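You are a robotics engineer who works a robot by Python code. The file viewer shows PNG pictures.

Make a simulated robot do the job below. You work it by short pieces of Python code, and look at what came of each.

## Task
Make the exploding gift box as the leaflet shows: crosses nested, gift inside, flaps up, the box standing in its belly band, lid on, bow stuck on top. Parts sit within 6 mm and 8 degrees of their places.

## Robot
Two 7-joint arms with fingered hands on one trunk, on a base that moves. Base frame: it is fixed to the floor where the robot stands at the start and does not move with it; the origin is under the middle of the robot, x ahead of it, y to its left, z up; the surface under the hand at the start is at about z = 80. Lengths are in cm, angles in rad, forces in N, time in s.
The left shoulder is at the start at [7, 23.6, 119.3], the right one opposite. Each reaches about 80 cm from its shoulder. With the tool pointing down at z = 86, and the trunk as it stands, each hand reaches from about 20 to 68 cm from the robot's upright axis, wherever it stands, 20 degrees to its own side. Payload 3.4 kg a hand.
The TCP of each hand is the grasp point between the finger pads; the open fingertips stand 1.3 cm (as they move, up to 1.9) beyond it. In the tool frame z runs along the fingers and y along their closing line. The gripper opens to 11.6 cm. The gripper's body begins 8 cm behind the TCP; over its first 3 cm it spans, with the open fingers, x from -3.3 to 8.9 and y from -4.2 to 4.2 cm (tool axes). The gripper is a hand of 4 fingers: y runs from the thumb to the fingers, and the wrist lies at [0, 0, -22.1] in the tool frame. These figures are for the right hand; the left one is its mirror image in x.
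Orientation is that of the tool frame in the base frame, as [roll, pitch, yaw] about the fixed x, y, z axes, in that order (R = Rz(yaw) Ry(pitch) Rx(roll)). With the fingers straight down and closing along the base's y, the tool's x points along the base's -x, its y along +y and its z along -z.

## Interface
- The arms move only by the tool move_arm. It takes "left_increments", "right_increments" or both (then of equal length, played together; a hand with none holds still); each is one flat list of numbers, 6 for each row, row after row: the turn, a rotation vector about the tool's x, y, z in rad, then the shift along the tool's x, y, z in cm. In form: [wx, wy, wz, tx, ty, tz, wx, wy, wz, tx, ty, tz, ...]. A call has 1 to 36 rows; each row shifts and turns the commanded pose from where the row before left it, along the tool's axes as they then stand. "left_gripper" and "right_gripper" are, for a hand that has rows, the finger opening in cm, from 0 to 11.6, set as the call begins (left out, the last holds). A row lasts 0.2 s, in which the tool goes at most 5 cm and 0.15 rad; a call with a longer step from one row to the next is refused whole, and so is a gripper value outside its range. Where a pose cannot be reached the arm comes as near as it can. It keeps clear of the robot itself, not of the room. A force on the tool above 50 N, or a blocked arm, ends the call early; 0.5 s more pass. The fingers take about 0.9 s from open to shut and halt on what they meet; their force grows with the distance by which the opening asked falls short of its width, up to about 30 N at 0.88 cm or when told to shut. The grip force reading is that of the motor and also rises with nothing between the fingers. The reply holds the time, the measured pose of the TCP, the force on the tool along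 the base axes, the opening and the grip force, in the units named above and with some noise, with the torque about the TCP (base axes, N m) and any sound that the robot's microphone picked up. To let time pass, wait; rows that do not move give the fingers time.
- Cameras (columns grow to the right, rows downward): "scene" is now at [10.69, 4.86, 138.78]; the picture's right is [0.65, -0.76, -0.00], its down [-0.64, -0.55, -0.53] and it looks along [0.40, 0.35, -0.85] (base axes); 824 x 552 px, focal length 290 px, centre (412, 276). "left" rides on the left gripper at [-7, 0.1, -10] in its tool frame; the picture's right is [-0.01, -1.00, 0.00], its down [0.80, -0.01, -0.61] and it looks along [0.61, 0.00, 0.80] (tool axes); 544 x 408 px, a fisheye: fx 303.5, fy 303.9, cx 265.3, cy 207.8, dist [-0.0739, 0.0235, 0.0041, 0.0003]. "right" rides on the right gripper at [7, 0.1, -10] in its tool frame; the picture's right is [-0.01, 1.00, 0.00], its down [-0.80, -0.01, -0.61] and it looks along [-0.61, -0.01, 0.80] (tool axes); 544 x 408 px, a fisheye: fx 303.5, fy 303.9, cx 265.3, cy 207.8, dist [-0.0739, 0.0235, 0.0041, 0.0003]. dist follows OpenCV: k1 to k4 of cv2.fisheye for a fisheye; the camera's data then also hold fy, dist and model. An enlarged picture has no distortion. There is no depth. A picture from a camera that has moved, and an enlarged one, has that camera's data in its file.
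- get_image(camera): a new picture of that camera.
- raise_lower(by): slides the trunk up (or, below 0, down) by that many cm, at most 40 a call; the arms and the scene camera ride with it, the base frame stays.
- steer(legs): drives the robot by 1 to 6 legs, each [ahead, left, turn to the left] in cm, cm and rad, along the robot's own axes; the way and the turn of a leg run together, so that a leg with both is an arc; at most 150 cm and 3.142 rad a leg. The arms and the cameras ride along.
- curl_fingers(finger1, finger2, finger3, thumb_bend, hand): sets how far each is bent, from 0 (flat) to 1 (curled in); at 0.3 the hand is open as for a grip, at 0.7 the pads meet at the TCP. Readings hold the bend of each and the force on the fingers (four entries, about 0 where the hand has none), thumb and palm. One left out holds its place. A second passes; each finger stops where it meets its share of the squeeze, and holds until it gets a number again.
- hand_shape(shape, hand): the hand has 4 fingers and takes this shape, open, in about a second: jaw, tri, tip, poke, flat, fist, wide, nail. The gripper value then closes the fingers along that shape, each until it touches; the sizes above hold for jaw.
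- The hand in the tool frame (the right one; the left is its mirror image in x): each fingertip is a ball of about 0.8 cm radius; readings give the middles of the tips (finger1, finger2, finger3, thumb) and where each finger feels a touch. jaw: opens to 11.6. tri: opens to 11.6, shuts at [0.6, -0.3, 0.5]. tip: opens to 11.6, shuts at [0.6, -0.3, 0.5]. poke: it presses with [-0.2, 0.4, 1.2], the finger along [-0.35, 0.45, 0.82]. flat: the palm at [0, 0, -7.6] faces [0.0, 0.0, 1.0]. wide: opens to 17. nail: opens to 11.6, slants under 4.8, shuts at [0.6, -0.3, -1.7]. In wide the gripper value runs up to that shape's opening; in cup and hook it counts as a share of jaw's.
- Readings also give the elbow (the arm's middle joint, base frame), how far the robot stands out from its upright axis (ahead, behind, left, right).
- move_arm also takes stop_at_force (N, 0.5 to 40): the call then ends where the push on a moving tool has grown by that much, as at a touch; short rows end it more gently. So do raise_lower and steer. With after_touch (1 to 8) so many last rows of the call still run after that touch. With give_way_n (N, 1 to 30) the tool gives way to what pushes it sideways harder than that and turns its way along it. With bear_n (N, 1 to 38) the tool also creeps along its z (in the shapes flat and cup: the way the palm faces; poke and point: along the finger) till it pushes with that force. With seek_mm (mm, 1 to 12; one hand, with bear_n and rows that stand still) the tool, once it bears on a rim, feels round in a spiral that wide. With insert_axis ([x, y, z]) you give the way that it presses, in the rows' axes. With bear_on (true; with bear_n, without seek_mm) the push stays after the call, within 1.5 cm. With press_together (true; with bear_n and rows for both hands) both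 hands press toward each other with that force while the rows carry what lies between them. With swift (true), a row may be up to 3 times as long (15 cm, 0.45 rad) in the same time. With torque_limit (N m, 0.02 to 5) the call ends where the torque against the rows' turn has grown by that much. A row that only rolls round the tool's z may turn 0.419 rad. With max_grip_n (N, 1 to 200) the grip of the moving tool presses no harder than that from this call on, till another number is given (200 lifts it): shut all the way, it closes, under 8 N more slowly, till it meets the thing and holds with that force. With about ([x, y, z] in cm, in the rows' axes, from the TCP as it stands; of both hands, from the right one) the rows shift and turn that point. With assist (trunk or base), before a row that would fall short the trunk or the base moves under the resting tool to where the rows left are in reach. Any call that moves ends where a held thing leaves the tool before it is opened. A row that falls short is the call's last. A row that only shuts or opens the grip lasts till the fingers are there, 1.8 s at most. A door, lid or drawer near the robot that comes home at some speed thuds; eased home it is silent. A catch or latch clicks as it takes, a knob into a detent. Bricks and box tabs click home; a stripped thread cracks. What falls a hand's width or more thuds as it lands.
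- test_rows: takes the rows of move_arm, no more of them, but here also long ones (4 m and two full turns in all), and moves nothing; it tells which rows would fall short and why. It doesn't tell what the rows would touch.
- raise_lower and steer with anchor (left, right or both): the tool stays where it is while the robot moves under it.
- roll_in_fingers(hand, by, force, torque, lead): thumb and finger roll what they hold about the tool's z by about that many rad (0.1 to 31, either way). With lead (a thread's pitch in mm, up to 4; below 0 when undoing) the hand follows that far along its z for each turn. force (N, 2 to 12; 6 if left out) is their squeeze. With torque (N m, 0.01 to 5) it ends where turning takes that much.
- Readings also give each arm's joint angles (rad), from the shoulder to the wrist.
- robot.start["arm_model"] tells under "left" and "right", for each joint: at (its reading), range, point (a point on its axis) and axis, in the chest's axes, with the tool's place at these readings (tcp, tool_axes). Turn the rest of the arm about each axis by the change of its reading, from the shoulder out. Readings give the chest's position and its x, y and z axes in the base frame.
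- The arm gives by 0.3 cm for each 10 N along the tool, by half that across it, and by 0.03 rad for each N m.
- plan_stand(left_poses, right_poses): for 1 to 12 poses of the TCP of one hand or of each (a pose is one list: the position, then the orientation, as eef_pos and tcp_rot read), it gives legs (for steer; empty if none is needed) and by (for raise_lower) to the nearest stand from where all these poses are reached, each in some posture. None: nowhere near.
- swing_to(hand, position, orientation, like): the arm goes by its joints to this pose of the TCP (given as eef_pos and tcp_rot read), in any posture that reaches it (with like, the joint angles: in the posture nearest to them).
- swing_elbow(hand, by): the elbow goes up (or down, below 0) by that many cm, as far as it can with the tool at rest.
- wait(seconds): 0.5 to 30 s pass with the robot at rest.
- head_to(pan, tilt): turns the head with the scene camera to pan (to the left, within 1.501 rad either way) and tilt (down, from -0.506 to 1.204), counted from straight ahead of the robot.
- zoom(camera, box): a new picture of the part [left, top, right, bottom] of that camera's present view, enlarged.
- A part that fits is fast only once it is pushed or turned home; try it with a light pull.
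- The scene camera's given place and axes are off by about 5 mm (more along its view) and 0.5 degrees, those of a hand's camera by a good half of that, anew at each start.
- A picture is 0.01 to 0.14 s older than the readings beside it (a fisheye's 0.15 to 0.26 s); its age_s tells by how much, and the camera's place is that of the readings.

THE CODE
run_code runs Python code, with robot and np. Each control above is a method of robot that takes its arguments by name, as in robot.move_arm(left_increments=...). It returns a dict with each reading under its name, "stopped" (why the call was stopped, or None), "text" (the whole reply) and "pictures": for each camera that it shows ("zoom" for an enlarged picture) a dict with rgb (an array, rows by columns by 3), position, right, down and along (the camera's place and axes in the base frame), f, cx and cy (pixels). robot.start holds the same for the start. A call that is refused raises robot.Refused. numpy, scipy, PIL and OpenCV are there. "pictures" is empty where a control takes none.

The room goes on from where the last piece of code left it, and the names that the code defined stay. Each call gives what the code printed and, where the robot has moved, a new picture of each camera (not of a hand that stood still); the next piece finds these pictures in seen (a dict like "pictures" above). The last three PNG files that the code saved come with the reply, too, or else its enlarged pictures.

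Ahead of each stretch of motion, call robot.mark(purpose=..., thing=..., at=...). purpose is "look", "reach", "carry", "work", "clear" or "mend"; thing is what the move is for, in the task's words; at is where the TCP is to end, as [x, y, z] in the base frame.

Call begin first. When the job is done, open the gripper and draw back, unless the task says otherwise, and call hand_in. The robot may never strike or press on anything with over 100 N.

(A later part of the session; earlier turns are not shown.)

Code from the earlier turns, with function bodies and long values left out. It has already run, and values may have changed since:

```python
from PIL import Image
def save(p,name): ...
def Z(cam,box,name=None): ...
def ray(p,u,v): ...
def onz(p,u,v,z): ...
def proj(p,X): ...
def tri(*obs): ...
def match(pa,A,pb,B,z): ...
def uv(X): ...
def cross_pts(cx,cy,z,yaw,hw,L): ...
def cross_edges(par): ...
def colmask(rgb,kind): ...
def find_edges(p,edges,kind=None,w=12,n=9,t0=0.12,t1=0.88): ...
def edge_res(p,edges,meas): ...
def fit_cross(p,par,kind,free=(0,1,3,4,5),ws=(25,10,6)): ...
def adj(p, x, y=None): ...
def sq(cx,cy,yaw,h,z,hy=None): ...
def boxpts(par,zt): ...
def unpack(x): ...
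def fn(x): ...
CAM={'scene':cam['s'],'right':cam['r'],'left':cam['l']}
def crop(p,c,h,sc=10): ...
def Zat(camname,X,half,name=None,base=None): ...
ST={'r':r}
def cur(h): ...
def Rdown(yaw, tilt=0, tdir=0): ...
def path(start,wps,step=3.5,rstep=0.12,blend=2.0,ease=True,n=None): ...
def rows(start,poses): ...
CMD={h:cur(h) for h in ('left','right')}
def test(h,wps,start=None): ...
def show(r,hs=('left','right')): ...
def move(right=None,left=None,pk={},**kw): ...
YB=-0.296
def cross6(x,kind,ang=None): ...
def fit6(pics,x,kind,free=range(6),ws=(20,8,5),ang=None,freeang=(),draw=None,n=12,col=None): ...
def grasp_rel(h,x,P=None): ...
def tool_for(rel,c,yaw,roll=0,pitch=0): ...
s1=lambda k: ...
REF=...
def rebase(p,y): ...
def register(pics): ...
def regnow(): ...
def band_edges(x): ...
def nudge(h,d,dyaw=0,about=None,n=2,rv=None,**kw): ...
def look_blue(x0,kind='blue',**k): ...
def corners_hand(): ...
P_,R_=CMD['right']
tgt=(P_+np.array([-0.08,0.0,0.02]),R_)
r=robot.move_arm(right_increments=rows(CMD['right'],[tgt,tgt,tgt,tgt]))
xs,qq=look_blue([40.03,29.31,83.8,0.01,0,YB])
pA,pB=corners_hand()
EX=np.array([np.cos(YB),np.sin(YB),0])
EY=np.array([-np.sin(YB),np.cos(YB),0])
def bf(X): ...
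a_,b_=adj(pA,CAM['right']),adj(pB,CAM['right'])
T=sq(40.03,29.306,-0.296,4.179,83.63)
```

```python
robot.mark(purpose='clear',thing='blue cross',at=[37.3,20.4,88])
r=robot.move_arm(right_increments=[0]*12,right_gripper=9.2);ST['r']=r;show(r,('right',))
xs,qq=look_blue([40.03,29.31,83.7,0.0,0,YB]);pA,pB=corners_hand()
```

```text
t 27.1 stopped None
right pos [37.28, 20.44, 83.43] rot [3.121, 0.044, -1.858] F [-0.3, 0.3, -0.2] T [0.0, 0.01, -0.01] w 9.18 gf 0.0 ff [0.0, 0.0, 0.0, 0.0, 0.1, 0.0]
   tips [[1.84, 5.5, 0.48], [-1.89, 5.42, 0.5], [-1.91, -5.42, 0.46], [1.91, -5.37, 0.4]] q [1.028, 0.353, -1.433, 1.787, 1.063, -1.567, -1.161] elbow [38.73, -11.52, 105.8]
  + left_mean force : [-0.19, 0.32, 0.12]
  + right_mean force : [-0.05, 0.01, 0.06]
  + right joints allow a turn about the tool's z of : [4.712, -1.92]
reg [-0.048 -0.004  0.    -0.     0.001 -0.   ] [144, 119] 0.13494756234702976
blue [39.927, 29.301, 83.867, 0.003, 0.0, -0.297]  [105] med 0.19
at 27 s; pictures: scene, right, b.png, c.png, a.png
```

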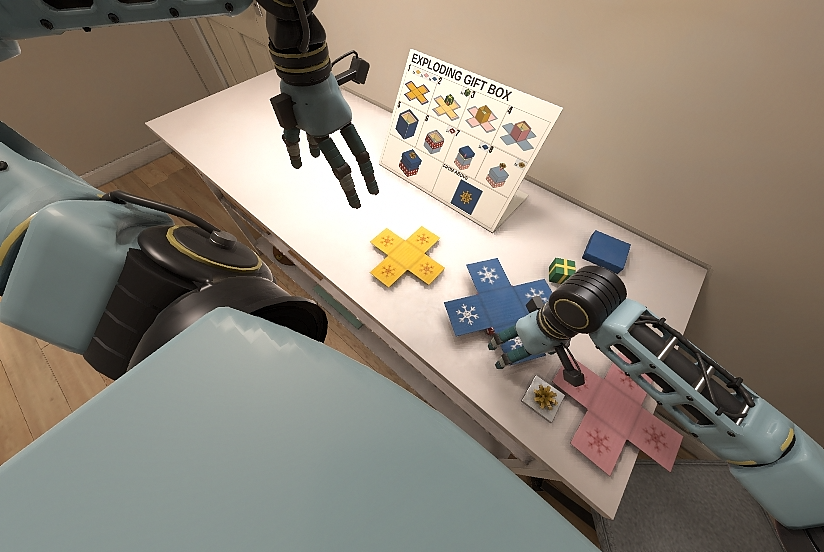

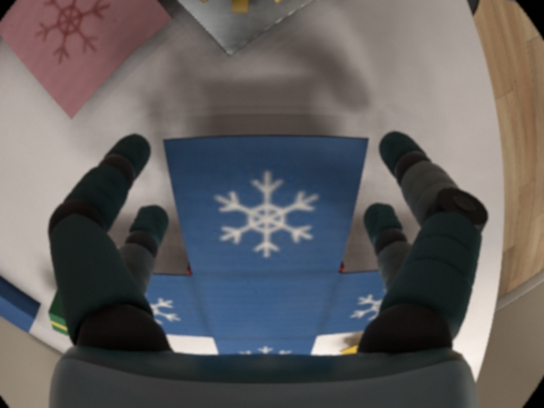

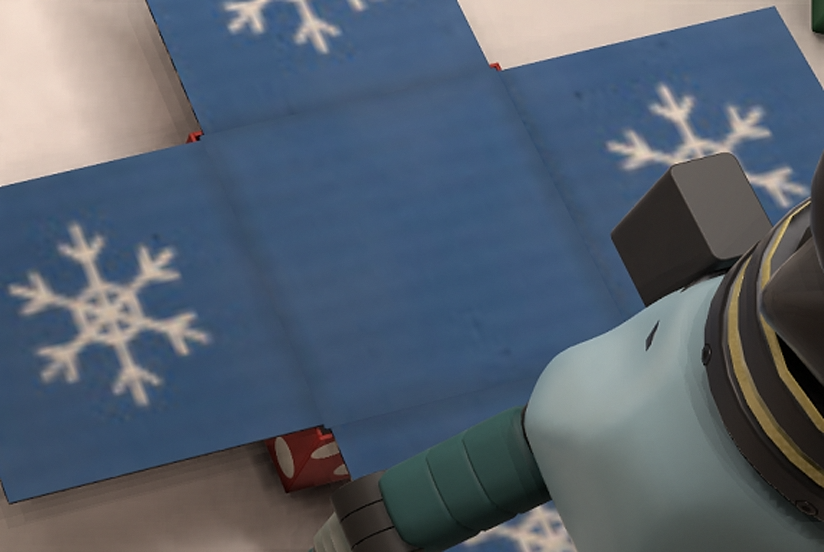

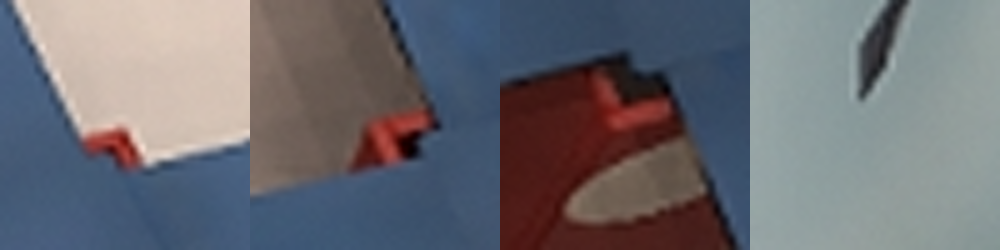

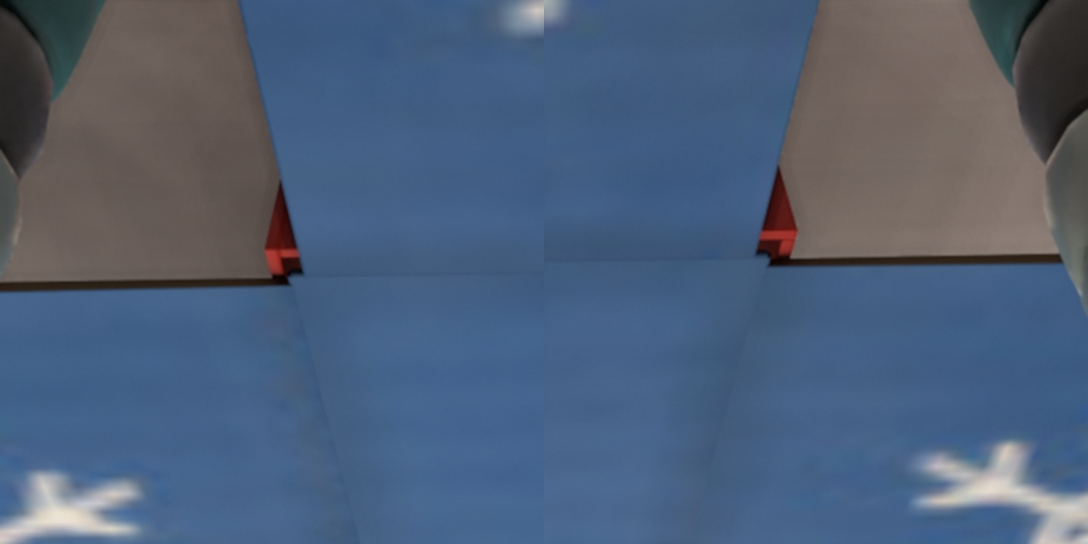

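```python
def flap_grasp(x,k,d,z,hand='right'):
    t=x[5]+k*np.pi/2;c=np.array([x[0]+d*np.cos(t),x[1]+d*np.sin(t),z])
    return c,Rdown(t if hand=='right' else t+np.pi)
gp,Rp=flap_grasp(REF['pink'],3,7.8,82.0);print(gp)
robot.mark(purpose='reach',thing='pink cross',at=gp.tolist())
P_,R_=CMD['right']
r=move(right=[(P_+[0,0,4.5],R_),(gp+[-1,2,6],Rp),(gp+[0,0,1.6],Rp)],pk=dict(step=3.0,blend=1.5))
p=adj(Z('right',[60,60,470,360],'a.png'),CAM['right'])
xh=fit6([p],REF['pink'],'pink',free=(0,1,2,5));P_,R_=cur('right');print(R_.T@(xh[:3]-P_), CMD['right'][1].T@(xh[:3]-CMD['right'][0]))
xs,qq=look_blue([40.03,29.31,83.74,0.0,0,YB],free=(0,1,5))
```

```text
[47.236 -4.015 82.   ]
t 30.9 stopped None
right pos [47.24, -4.03, 83.51] rot [-3.14, -0.004, -1.282] F [-0.3, -0.1, 0.6] T [-0.02, 0.0, 0.02] w 9.17 gf 0.0 ff [0.0, 0.0, 0.0, 0.0, 0.0, 0.0]
   tips [[1.89, 5.4, 0.51], [-1.89, 5.42, 0.5], [-1.91, -5.42, 0.46], [1.91, -5.37, 0.4]] q [1.025, 1.134, -1.384, 2.007, 1.227, -1.389, -2.238] elbow [33.23, -30.43, 112.41]
  + right joints allow a turn about the tool's z of : [5.236, -0.698]
pink [44.917, 3.463, 81.505, 0.001, 0.0, 0.286]  [102] med 0.27
[-7.853  0.096  1.973] [-7.829  0.128  2.095]
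reg [ 0.002 -0.001 -0.018 -0.     0.    -0.   ] [144, 126] 0.12631010628165468
blue [39.986, 29.319, 83.74, 0.0, 0.0, -0.3]  [144] med 0.59
at 31 s; pictures: scene, right, a.png, b.png, c.png
```

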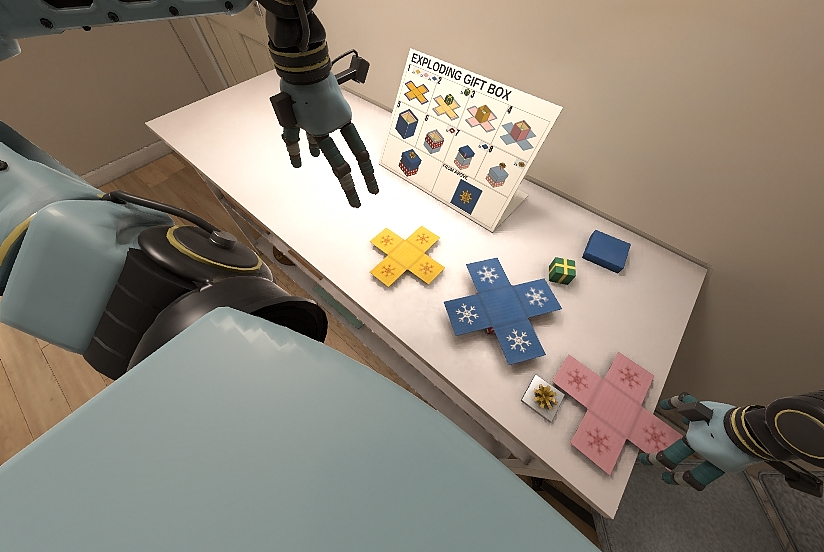

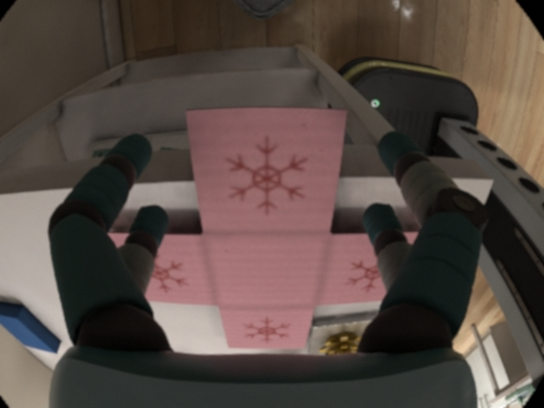

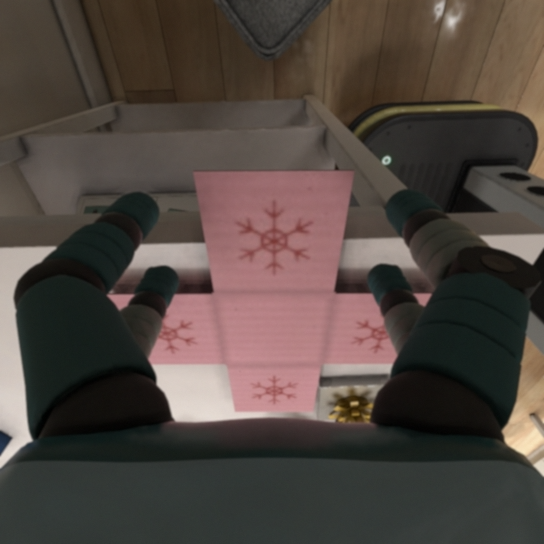

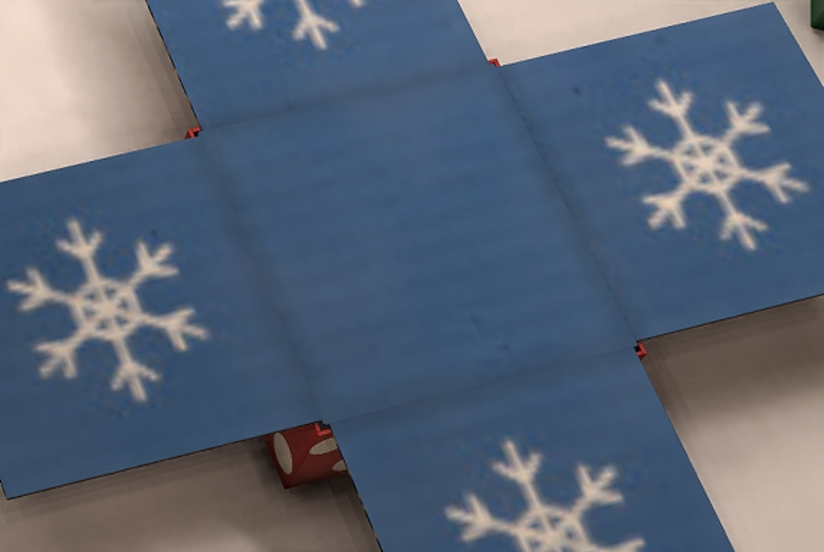

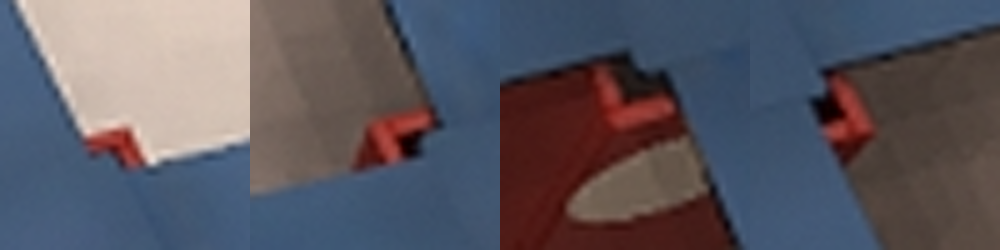

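```python
qb=adj(adj(Z('scene',[430,245,575,380]),CAM['scene']),regnow())
fit6([qb],[40.0,29.31,83.74,0,0,YB],'blue',free=(0,1,5),freeang=(0,1,2,3))
P_,R_=CMD['right']
r=move(right=[(P_+R_@[0,0.08,1.53],R_)],pk=dict(n=3),right_gripper=8.2)
r=robot.move_arm(right_increments=[0]*6,right_gripper=0,max_grip_n=5);ST['r']=r;show(r,('right',))
```

```text
reg [ 0.005 -0.002 -0.019 -0.    -0.    -0.   ] [144, 126] 0.12512651907599093
blue [39.972, 29.314, 83.74, 0.0, 0.0, -0.298] [0.01, 0.013, 0.011, -0.015] [144] med 0.35
t 31.9 stopped None
right pos [47.17, -3.98, 81.92] rot [-3.141, -0.004, -1.282] F [0.1, -0.6, 0.1] T [0.02, -0.01, -0.01] w 8.13 gf 0.0 ff [0.1, 0.1, 0.0, 0.1, 0.0, 0.1]
   tips [[1.88, 4.78, 0.44], [-1.88, 4.91, 0.45], [-1.89, -4.87, 0.46], [1.9, -4.95, 0.53]] q [1.002, 1.119, -1.398, 1.979, 1.201, -1.36, -2.241] elbow [33.26, -30.04, 111.53]
  + right joints allow a turn about the tool's z of : [5.76, -0.698]
t 33.7 stopped stopped in row 1 (right hand): the held thing left the tool; the commanded pose is now the measured one
right pos [47.17, -3.98, 81.94] rot [-3.14, -0.004, -1.282] F [-0.4, 0.6, -1.5] T [-0.01, -0.04, 0.03] w 4.01 gf 0.0 ff [0.0, 0.5, 0.6, 0.1, 0.0, 0.1]
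   tips [[1.88, 2.5, 0.5], [-1.89, 3.3, 0.54], [-1.93, -3.13, 0.51], [1.88, -2.57, 0.51]] q [1.002, 1.119, -1.398, 1.981, 1.201, -1.36, -2.241] elbow [33.43, -30.36, 111.56]
  + left_mean force : [0.29, 0.07, 0.08]
  + right_mean force : [-0.04, -0.02, 0.19]
  + right_touch : [None, [-1.71, 3.48, 1.3], [-1.96, -3.45, 1.41], None]
  + right joints allow a turn about the tool's z of : [5.76, -0.698]
  + stopped in row 1 (right hand) : the held thing left the tool; the commanded pose is now the measured one
at 34 s; pictures: scene, right, 132_zoom.png, 133_zoom.png, 134_zoom.png
```

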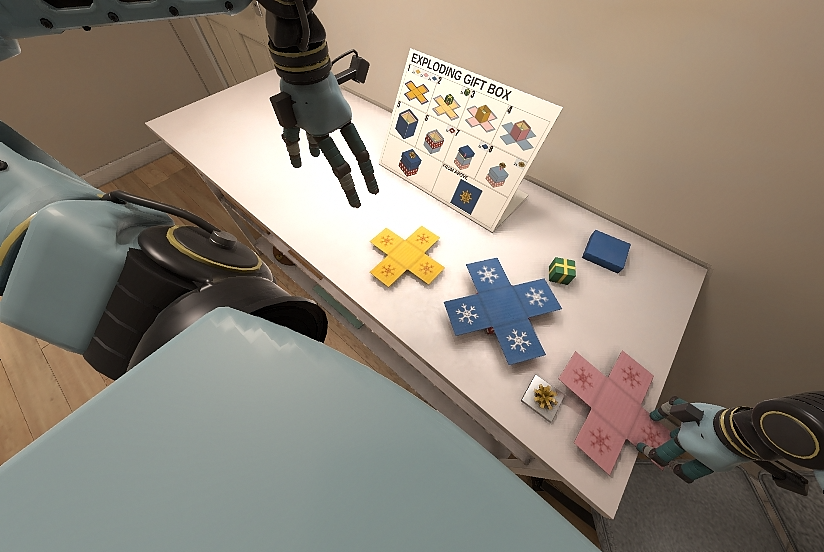

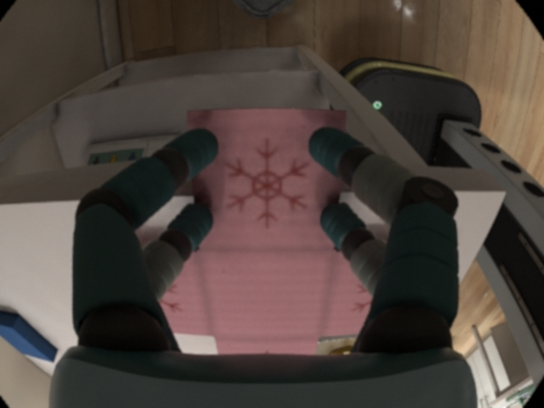

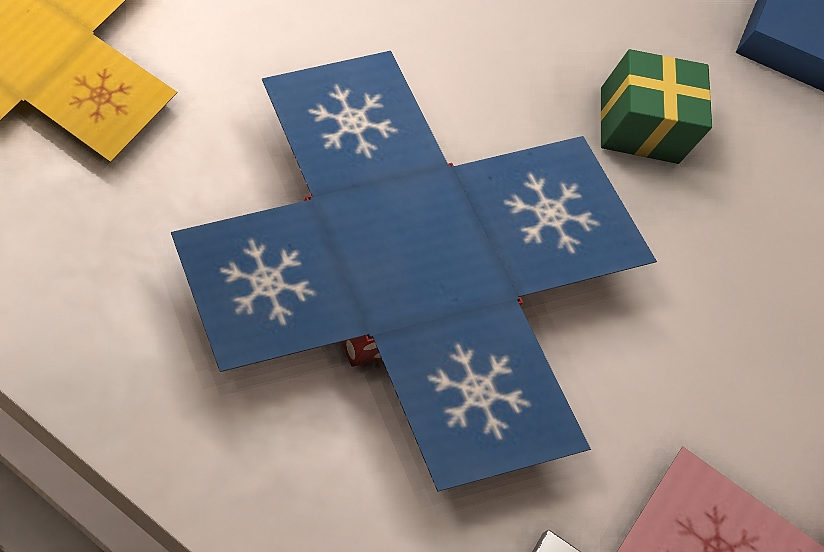

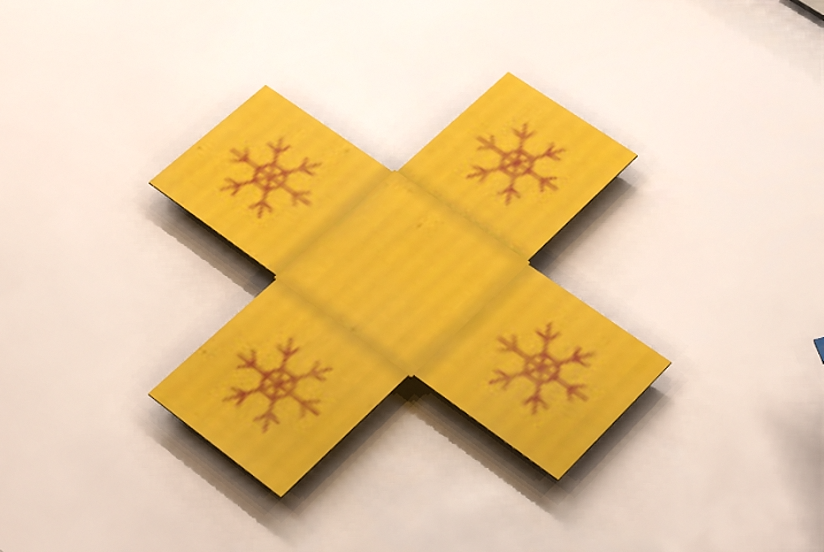

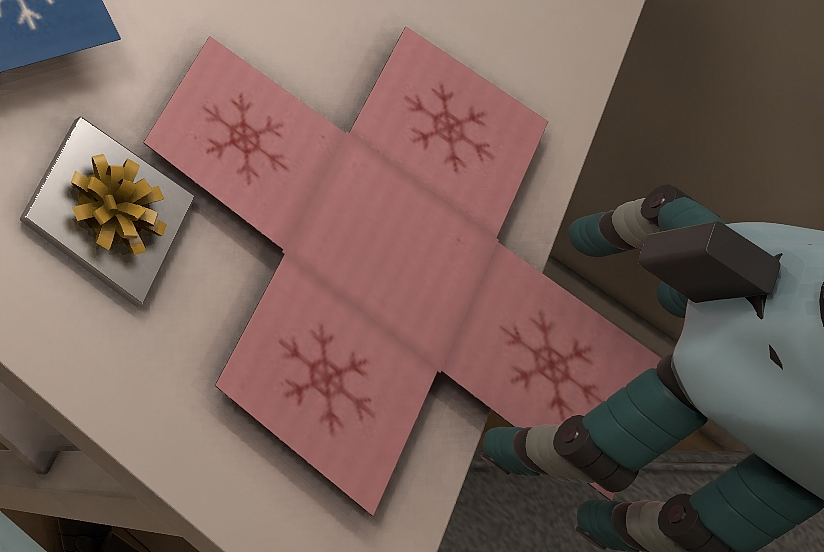

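```python
CMD['right']=cur('right')
q=adj(Z('scene',[545,340,695,485],'b.png'),CAM['scene']);p=adj(Z('right',[100,70,440,360],'a.png'),CAM['right'])
x0=REF['pink'].copy();x0[3]=0.2;x0[2]+=0.5
xp=fit6([q,p],x0,'pink',ws=(30,12,6))
```

```text
pink [45.093, 3.416, 81.902, 0.193, 0.004, 0.284]  [118, 25] med 0.22
at 37 s; pictures: b.png, a.png
```

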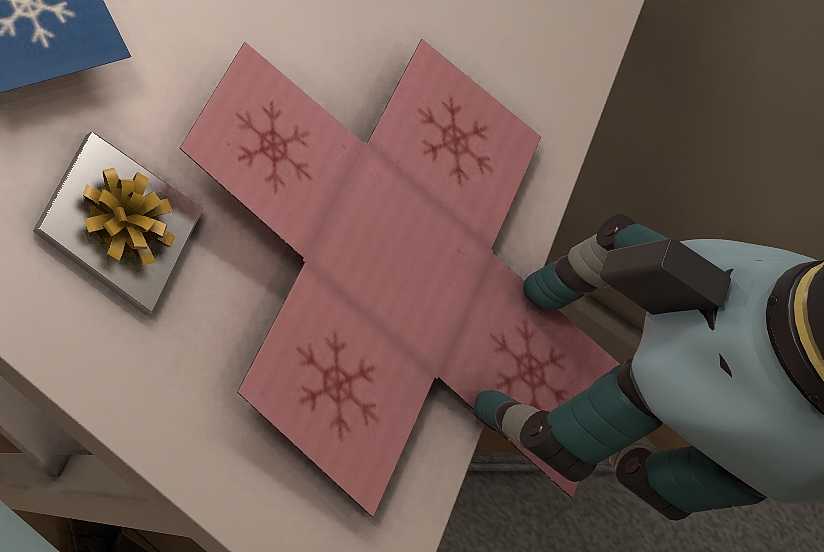

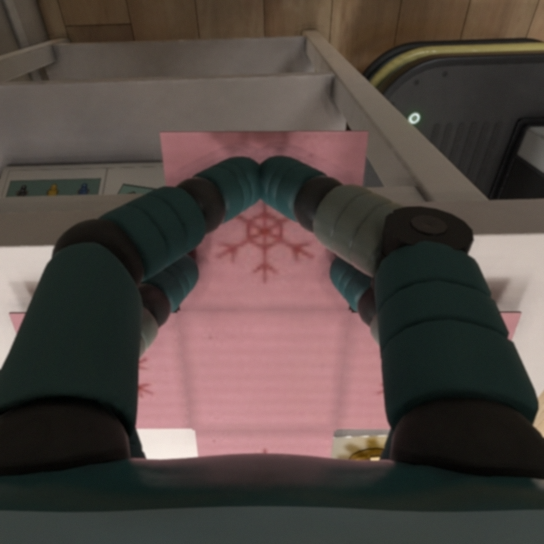

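```python
robot.mark(purpose='mend',thing='pink cross',at=[47.17,-3.98,81.55])
r=robot.move_arm(right_increments=[0]*12,right_gripper=8.4);ST['r']=r;show(r,('right',))
q=adj(Z('scene',[545,340,695,485]),CAM['scene']);p=adj(Z('right',[100,70,440,360],'a.png'),CAM['right'])
xp=fit6([q,p],REF['pink'],'pink',ws=(30,12,6));xh=fit6([p],xp,'pink')
P_,R_=cur('right');print(R_.T@(xp[:3]-P_),R_.T@(xh[:3]-P_))
```

```text
t 38.0 stopped None
right pos [47.17, -3.98, 81.94] rot [-3.141, -0.004, -1.282] F [-0.1, -0.1, -0.8] T [-0.01, -0.01, -0.02] w 8.36 gf 0.2 ff [0.0, 0.0, 0.0, 0.0, 0.1, 0.0]
   tips [[1.91, 4.88, 0.53], [-1.95, 5.1, 0.48], [-1.84, -5.04, 0.37], [1.9, -4.98, 0.52]] q [1.002, 1.119, -1.398, 1.981, 1.201, -1.36, -2.241] elbow [33.43, -30.36, 111.56]
  + left_mean force : [-0.14, 0.06, 0.09]
  + right_mean force : [-0.02, 0.03, 0.03]
  + right joints allow a turn about the tool's z of : [5.76, -0.698]
pink [45.094, 3.463, 81.336, 0.001, 0.001, 0.29]  [127, 47] med 0.28
pink [44.933, 3.211, 81.44, 0.006, 0.004, 0.293]  [75] med 0.19
[-7.729 -0.129  0.573] [-7.532  0.097  0.47 ]
at 38 s; pictures: scene, right, a.png
```

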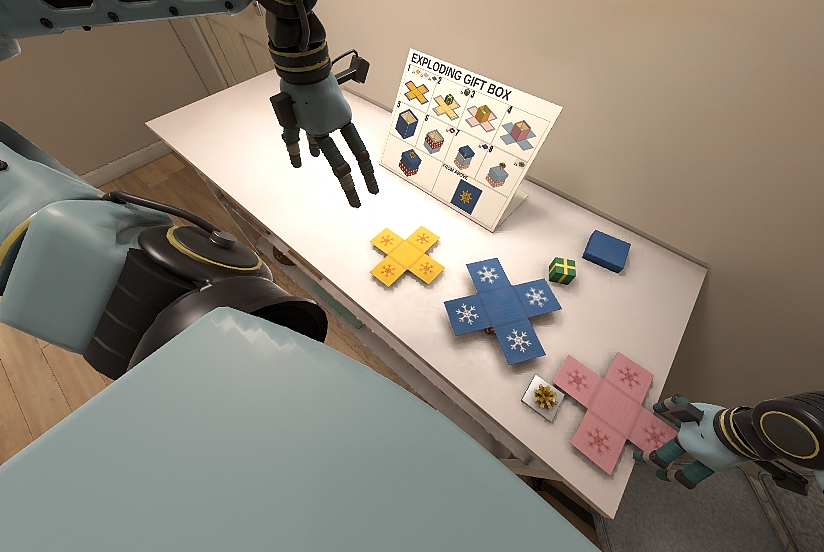

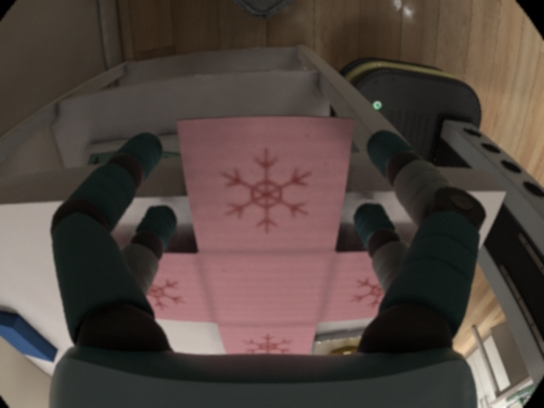

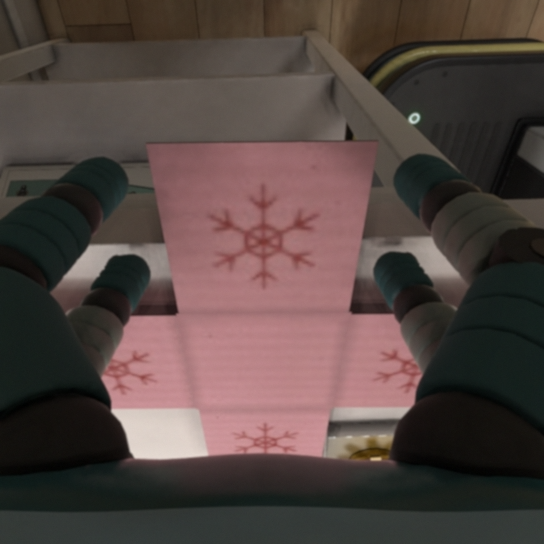

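```python
P_,R_=CMD['right']
r=move(right=[(P_+R_@[0.3,0.0,0.42],R_)],pk=dict(n=3))
r=robot.move_arm(right_increments=[0]*6,right_gripper=6.0,max_grip_n=6);ST['r']=r;show(r,('right',))
```

```text
t 38.9 stopped None
right pos [47.29, -4.35, 81.64] rot [-3.14, -0.004, -1.284] F [0.3, -0.2, 0.5] T [0.0, -0.01, -0.02] w 8.4 gf 0.0 ff [0.1, 0.0, 0.1, 0.0, 0.0, 0.1]
   tips [[1.91, 4.88, 0.53], [-1.95, 5.1, 0.48], [-1.84, -5.04, 0.37], [1.9, -4.98, 0.52]] q [0.995, 1.124, -1.401, 1.976, 1.197, -1.347, -2.248] elbow [33.28, -30.49, 111.47]
  + right joints allow a turn about the tool's z of : [5.934, -0.698]
t 39.9 stopped None
right pos [47.29, -4.36, 81.64] rot [-3.141, -0.004, -1.282] F [-0.9, -0.3, 0.4] T [-0.04, -0.01, -0.02] w 6.59 gf 6.1 ff [5.0, 5.3, 5.6, 0.1, 4.7, 0.0]
   tips [[1.93, 3.98, 0.49], [-1.87, 4.01, 0.51], [-1.89, -4.0, 0.47], [1.86, -4.09, 0.48]] q [0.995, 1.124, -1.401, 1.976, 1.197, -1.349, -2.248] elbow [33.28, -30.49, 111.47]
  + left_mean force : [-0.09, 0.02, 0.24]
  + right_mean force : [-0.05, 0.19, -0.13]
  + right_touch : [[1.68, 3.51, 0.51], [-1.89, 3.57, 0.25], [-1.79, -3.49, 0.33], [1.88, -3.52, 0.51]]
  + right joints allow a turn about the tool's z of : [5.934, -0.698]
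at 40 s; pictures: scene, right
```

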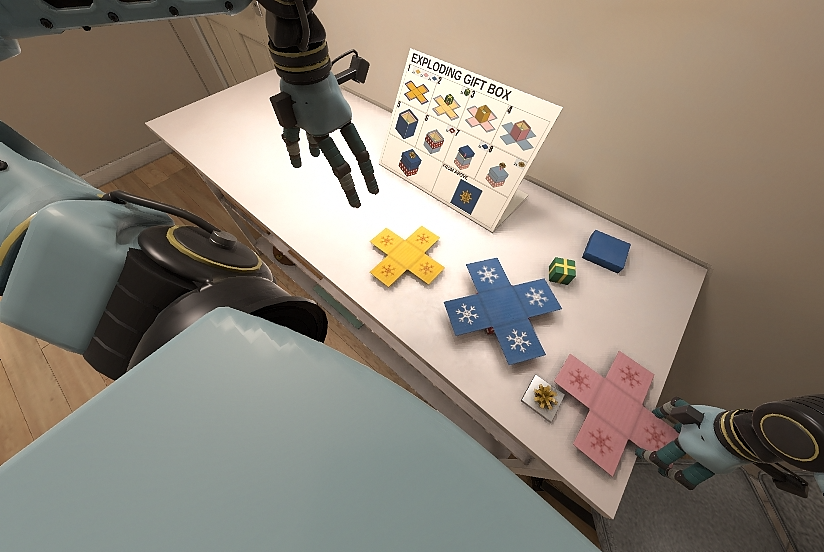

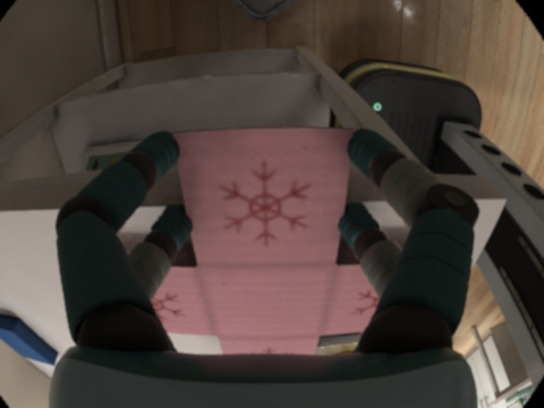

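```python
robot.mark(purpose='carry',thing='pink cross',at=[37.7,21.6,85.0])
P_,R_=CMD['right']
Rm=Rdown(-1.70)
r=move(right=[(P_+[0,0,5],R_),([42,8,87.5],Rm)],pk=dict(step=2.2,rstep=0.09,blend=1.5))
q=adj(Z('scene',[470,270,690,470],'b.png'),CAM['scene']);p=adj(Z('right',[100,70,440,360]),CAM['right'])
P_,R_=CMD['right'];c=P_+R_@[-7.9,0,0.3]
xp=fit6([q,p],[*c,0,0,-1.70+np.pi/2],'pink',ws=(30,12,6));xs=fit6([q],xp,'pink');xh=fit6([p],xp,'pink')
for x in (xp,xs,xh):print(R_.T@(x[:3]-P_))
```

```text
t 43.2 stopped None
right pos [42.0, 7.97, 87.44] rot [3.14, -0.003, -1.699] F [0.5, 0.8, -0.4] T [0.03, -0.01, 0.0] w 6.57 gf 6.1 ff [5.0, 5.1, 5.5, 0.0, 4.7, 0.0]
   tips [[1.93, 3.98, 0.49], [-1.87, 4.01, 0.51], [-1.89, -4.0, 0.47], [1.86, -4.09, 0.48]] q [1.065, 0.778, -1.332, 2.054, 1.197, -1.621, -1.482] elbow [38.05, -22.22, 109.25]
  + right_touch : [[1.79, 3.39, 0.52], [-1.73, 3.53, 0.17], [-1.79, -3.55, 0.12], [1.93, -3.45, 0.47]]
  + right joints allow a turn about the tool's z of : [4.712, -1.571]
pink [42.886, 15.949, 87.971, 0.085, 0.016, -0.112]  [107, 49] med 0.41
pink [43.046, 15.961, 87.854, 0.073, 0.002, -0.111]  [106] med 0.16
pink [42.835, 15.936, 87.936, 0.077, 0.008, -0.11]  [48] med 0.24
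[-7.997  0.146 -0.471]
[-8.03  -0.011 -0.354]
[-7.977  0.194 -0.436]
at 43 s; pictures: scene, right, b.png
```

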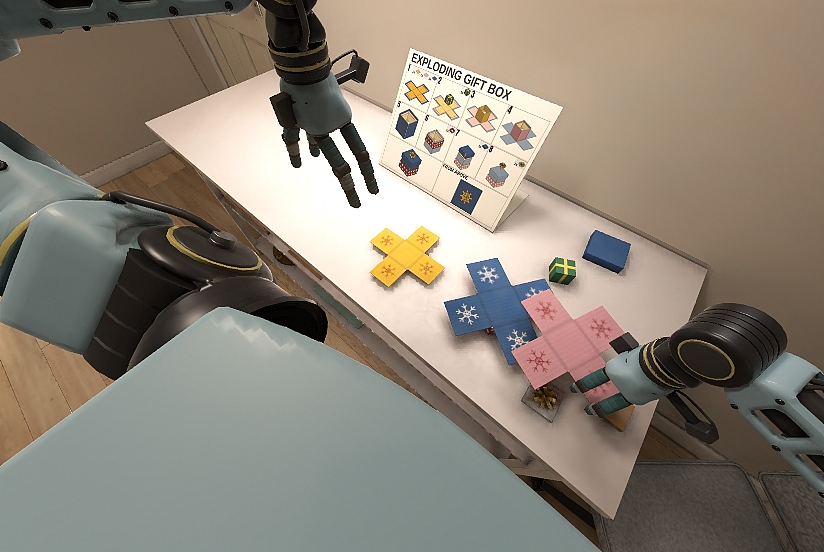

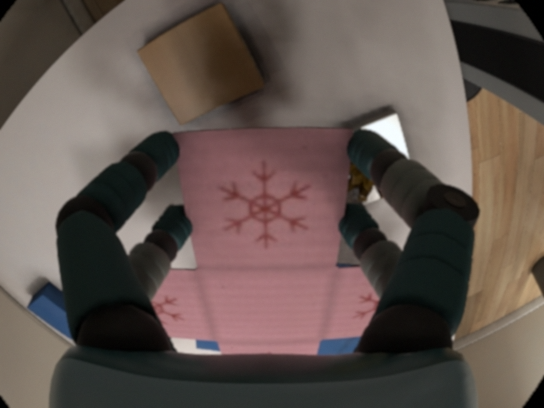

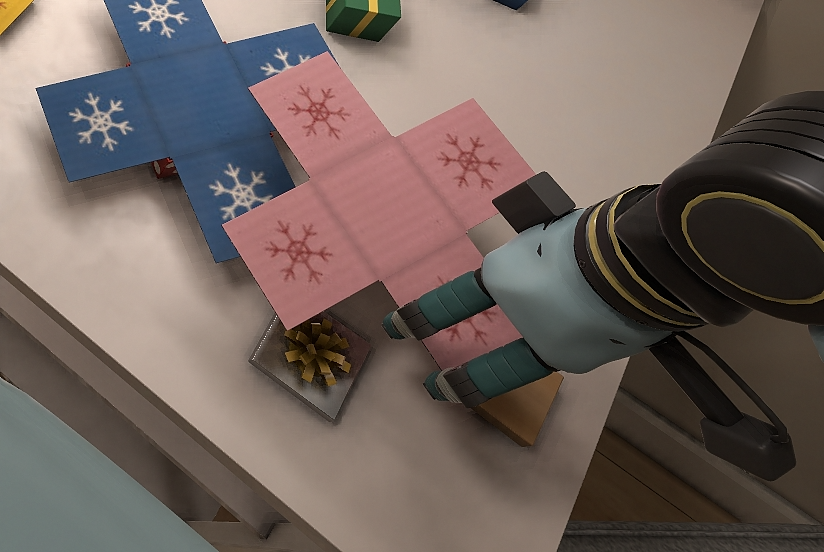

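```python
rel=grasp_rel('right',np.array([42.98,15.96,87.9,0.076,0.005,-0.111]))
t1=tool_for(rel,[40.0,29.31,85.3],YB,roll=-0.072);t0=tool_for(rel,[40.4,27.0,87.0],YB+0.03,roll=-0.05)
print(t1[0])
r=move(right=[t0,t1],pk=dict(step=2.5,rstep=0.06,blend=1.2))
def regy():
    return register([('yellow',adj(Z('scene',[355,215,460,295]),CAM['scene']))])
def look2(kind,x0,draw='b.png',**k):
    y=regy();q=adj(adj(Z('scene',[430,245,575,380],draw),CAM['scene']),y)
    return fit6([q],x0,kind,**k),q
xp,q=look2('pink',[40,29.31,85.3,-0.072,0,YB])
p=adj(Z('right',[130,100,400,360],'a.png'),CAM['right']);xh=fit6([p],xp,'pink')
```

```text
[37.583 21.693 86.086]
t 45.3 stopped None
right pos [37.69, 21.87, 86.11] rot [-3.132, -0.149, -1.883] F [-0.4, -0.4, -0.1] T [0.01, -0.03, 0.01] w 6.52 gf 5.9 ff [5.0, 5.0, 5.3, 0.1, 4.7, 0.0]
   tips [[1.93, 3.98, 0.49], [-1.87, 4.01, 0.51], [-1.89, -4.0, 0.47], [1.86, -4.09, 0.48]] q [1.131, 0.161, -1.431, 1.573, 1.187, -1.77, -1.148] elbow [38.97, -5.52, 107.35]
  + right_touch : [[1.79, 3.44, 0.51], [-1.78, 3.45, 0.12], [-1.88, -3.46, 0.16], [1.92, -3.48, 0.49]]
  + right joints allow a turn about the tool's z of : [4.189, -1.92]
reg [ 0.004 -0.008 -0.007 -0.     0.    -0.   ] [144] 0.10358279775070045
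pink [40.092, 29.439, 85.48, -0.065, -0.002, -0.297]  [90] med 0.15
pink [39.974, 29.46, 85.494, -0.059, -0.004, -0.294]  [42] med 0.21
at 45 s; pictures: scene, right, b.png, a.png
```

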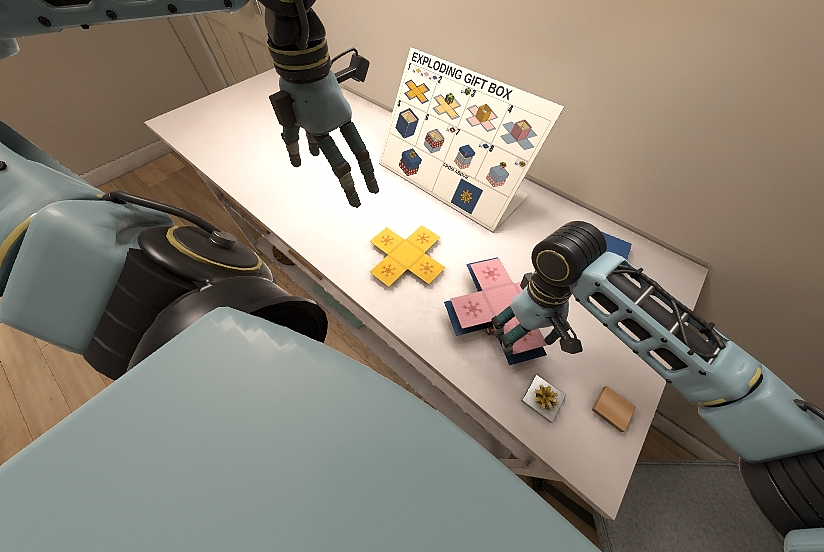

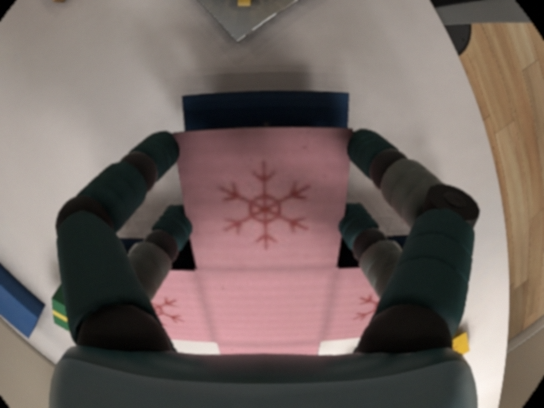

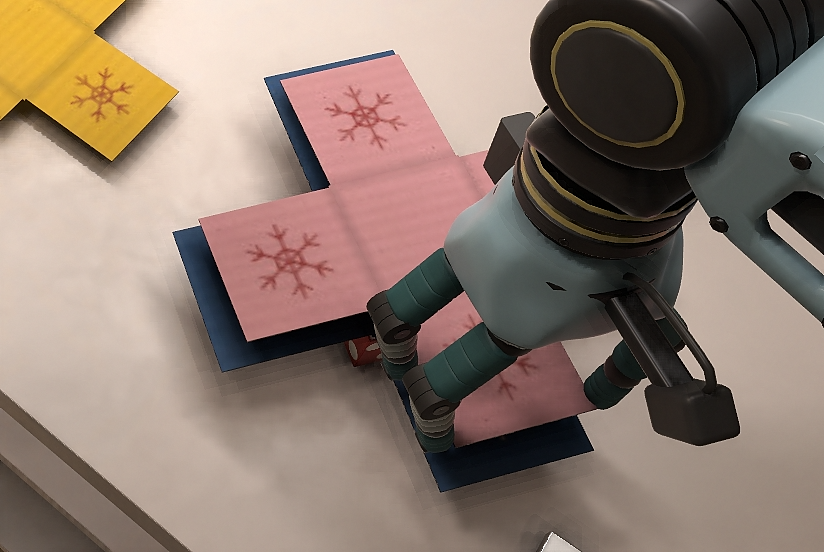

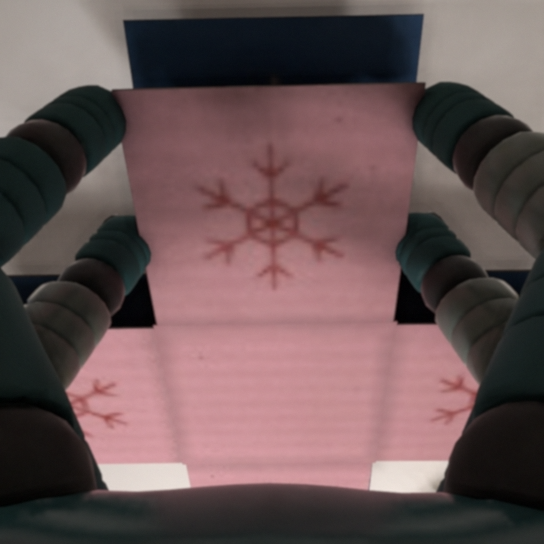

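```python
for z in (83.55,83.65,83.75):
    A,B=bf(onz(p,124.5,20,z)),bf(onz(p,423.5,14.5,z));print(z,A,B,(A+B)/2,np.linalg.norm(A-B))
print(bf(xh[:3]),bf(xp[:3]))
P_,R_=cur('right');print([bf(P_+R_@t) for t in ST['r']['right_fingertips']])
```

```text
83.55 [  3.621 -11.7    83.55 ] [ -4.027 -11.669  83.55 ] [ -0.203 -11.685  83.55 ] 7.648110067219058
83.65 [  3.592 -11.712  83.65 ] [ -4.    -11.681  83.65 ] [ -0.204 -11.696  83.65 ] 7.591943366502954
83.75 [  3.563 -11.723  83.75 ] [ -3.973 -11.693  83.75 ] [ -0.205 -11.708  83.75 ] 7.535776665786865
[-0.099  0.131 85.494] [ 0.021  0.145 85.48 ]
[array([-4.076, -9.718, 85.874]), array([-4.045, -5.963, 85.29 ]), array([ 3.964, -6.055, 85.403]), array([ 3.994, -9.766, 85.95 ])]
at 45 s; pictures: none, as the robot has not moved
```

```python
piv=np.array([40.03,29.31,85.8])-5.9*EY
r=nudge('right',-0.1*EX-0.08*EY+[0,0,-0.55],rv=-0.012*EX,about=piv,n=3)
print(r['right_bend'])
xp,q=look2('pink',[40,29.31,84.85,-0.077,0,YB],draw=None)
b0=r['right_bend']
r=robot.curl_fingers(hand='right',finger2=b0[1]-0.09,finger3=b0[2]-0.09);ST['r']=r;show(r,('right',));print(r['right_bend'])
xp,q=look2('pink',xp)
```

```text
t 46.3 stopped None
right pos [37.57, 21.61, 85.56] rot [-3.133, -0.158, -1.882] F [-0.2, -0.3, -1.0] T [0.04, 0.03, -0.03] w 6.52 gf 6.2 ff [5.0, 4.9, 5.3, 0.1, 4.6, 0.0]
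   tips [[1.93, 3.98, 0.49], [-1.87, 4.01, 0.51], [-1.89, -4.0, 0.47], [1.86, -4.09, 0.48]] q [1.122, 0.159, -1.438, 1.564, 1.183, -1.765, -1.152] elbow [38.86, -5.65, 107.14]
  + right_touch : [[1.81, 3.4, 0.56], [-1.81, 3.54, 0.17], [-1.85, -3.51, 0.15], [1.88, -3.44, 0.46]]
  + right joints allow a turn about the tool's z of : [4.189, -1.92]
[0.48, 0.48, 0.48, 0.47]
reg [ 0.007 -0.014 -0.012 -0.     0.     0.   ] [144] 0.11324029702663907
pink [39.951, 29.295, 84.804, -0.072, 0.003, -0.295]  [90] med 0.14
t 47.1 stopped None
right pos [37.57, 21.61, 85.56] rot [-3.133, -0.157, -1.882] F [0.3, 0.3, -0.1] T [0.02, 0.0, 0.04] w 6.65 gf 4.9 ff [4.8, 0.0, 0.1, 0.0, 4.9, 0.1]
   tips [[1.93, 3.98, 0.49], [-1.96, 4.78, 0.48], [-1.87, -4.86, 0.51], [1.86, -4.09, 0.48]] q [1.122, 0.161, -1.438, 1.566, 1.182, -1.765, -1.152] elbow [38.86, -5.65, 107.14]
  + left_mean force : [-0.13, 0.02, -0.01]
  + right_mean force : [-0.09, -0.11, -0.19]
  + right_touch : [[1.76, 3.46, 0.46], None, None, [1.97, -3.61, 0.51]]
[0.48, 0.42, 0.42, 0.47]
reg [ 0.001 -0.011 -0.014 -0.     0.     0.   ] [144] 0.1047445229674473
pink [40.007, 29.297, 84.555, -0.085, -0.0, -0.296]  [93] med 0.18
at 47 s; pictures: scene, right, b.png
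```

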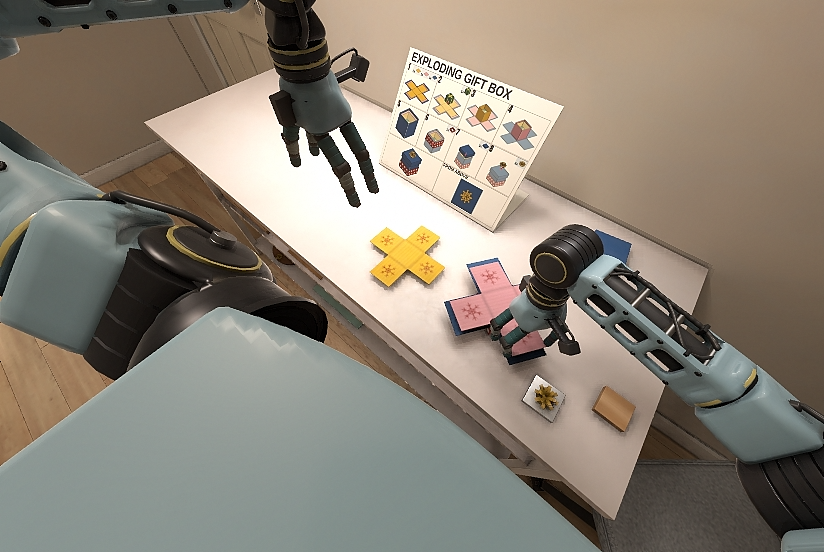

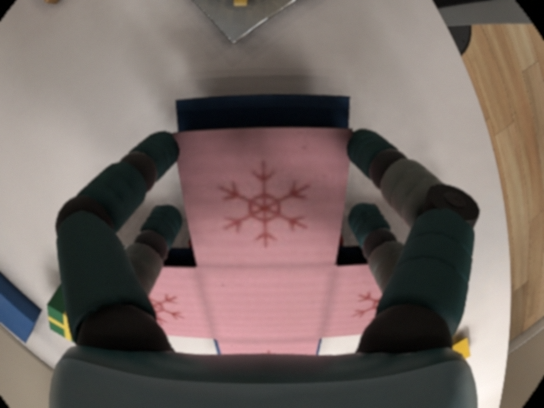

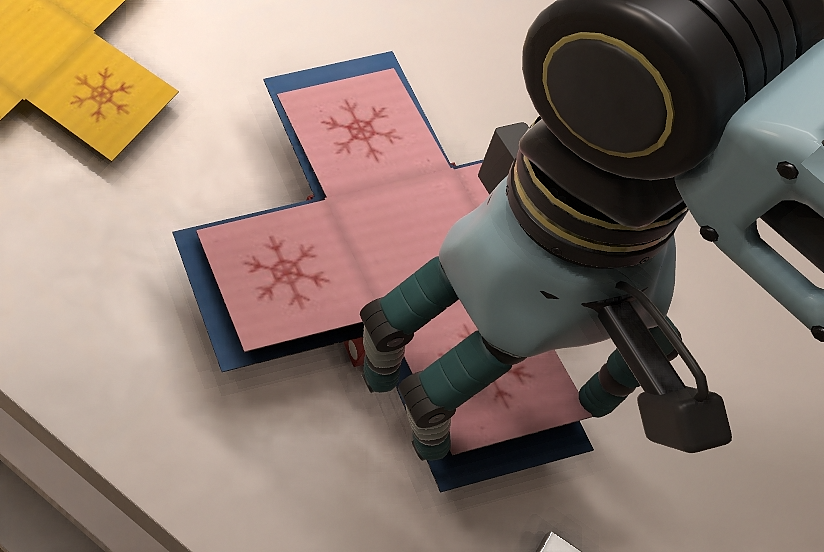

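```python
piv=np.array([40.0,29.31,83.9])+10.7*EY
r=nudge('right',[0,0,0],rv=0.036*EX,about=piv,n=3)
xp,q=look2('pink',[40,29.3,84.25,-0.05,0,YB],draw=None)
robot.mark(purpose='clear',thing='pink cross',at=[37.5,21.6,89])
r=robot.move_arm(right_increments=[0]*12,right_gripper=9.4);ST['r']=r;show(r,('right',))
xp,q=look2('pink',[40,29.3,83.9,0,0,YB])
qq=Z('scene',[465,278,540,342],'c.png');pA,pB=corners_hand()
```

```text
t 48.2 stopped None
right pos [37.47, 21.49, 84.82] rot [-3.131, -0.125, -1.886] F [-0.3, 0.3, 0.2] T [-0.03, -0.04, 0.01] w 6.65 gf 4.8 ff [5.0, 0.0, 0.0, 0.0, 5.0, 0.0]
   tips [[1.93, 3.98, 0.49], [-1.96, 4.78, 0.48], [-1.87, -4.86, 0.51], [1.86, -4.09, 0.48]] q [1.105, 0.187, -1.445, 1.599, 1.155, -1.728, -1.141] elbow [38.62, -6.52, 106.48]
  + right_touch : [[1.86, 3.39, 0.46], None, None, [1.92, -3.61, 0.48]]
  + right joints allow a turn about the tool's z of : [4.363, -1.92]
reg [ 0.005 -0.014 -0.01  -0.     0.    -0.   ] [144] 0.11953723263854599
pink [40.037, 29.235, 84.029, -0.046, -0.005, -0.3]  [92] med 0.21
t 49.4 stopped None
right pos [37.62, 21.52, 84.77] rot [-3.131, -0.125, -1.886] F [-0.5, 0.6, 0.3] T [-0.01, -0.02, 0.03] w 9.59 gf 0.1 ff [0.1, 0.0, 0.1, 0.1, 0.1, 0.0]
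   tips [[1.88, 5.49, 0.49], [-1.81, 5.48, 0.53], [-1.91, -5.51, 0.57], [1.96, -5.54, 0.48]] q [1.105, 0.187, -1.445, 1.597, 1.155, -1.728, -1.143] elbow [38.96, -6.45, 107.11]
  + left_mean force : [0.11, 0.07, -0.13]
  + right_mean force : [-0.18, -0.24, -0.1]
  + right joints allow a turn about the tool's z of : [4.363, -1.92]
reg [-0.    -0.007 -0.007 -0.     0.    -0.   ] [144] 0.11592188866633357
pink [40.158, 29.196, 83.66, 0.004, -0.0, -0.304]  [96] med 0.24
at 49 s; pictures: scene, right, b.png, c.png, a.png
```

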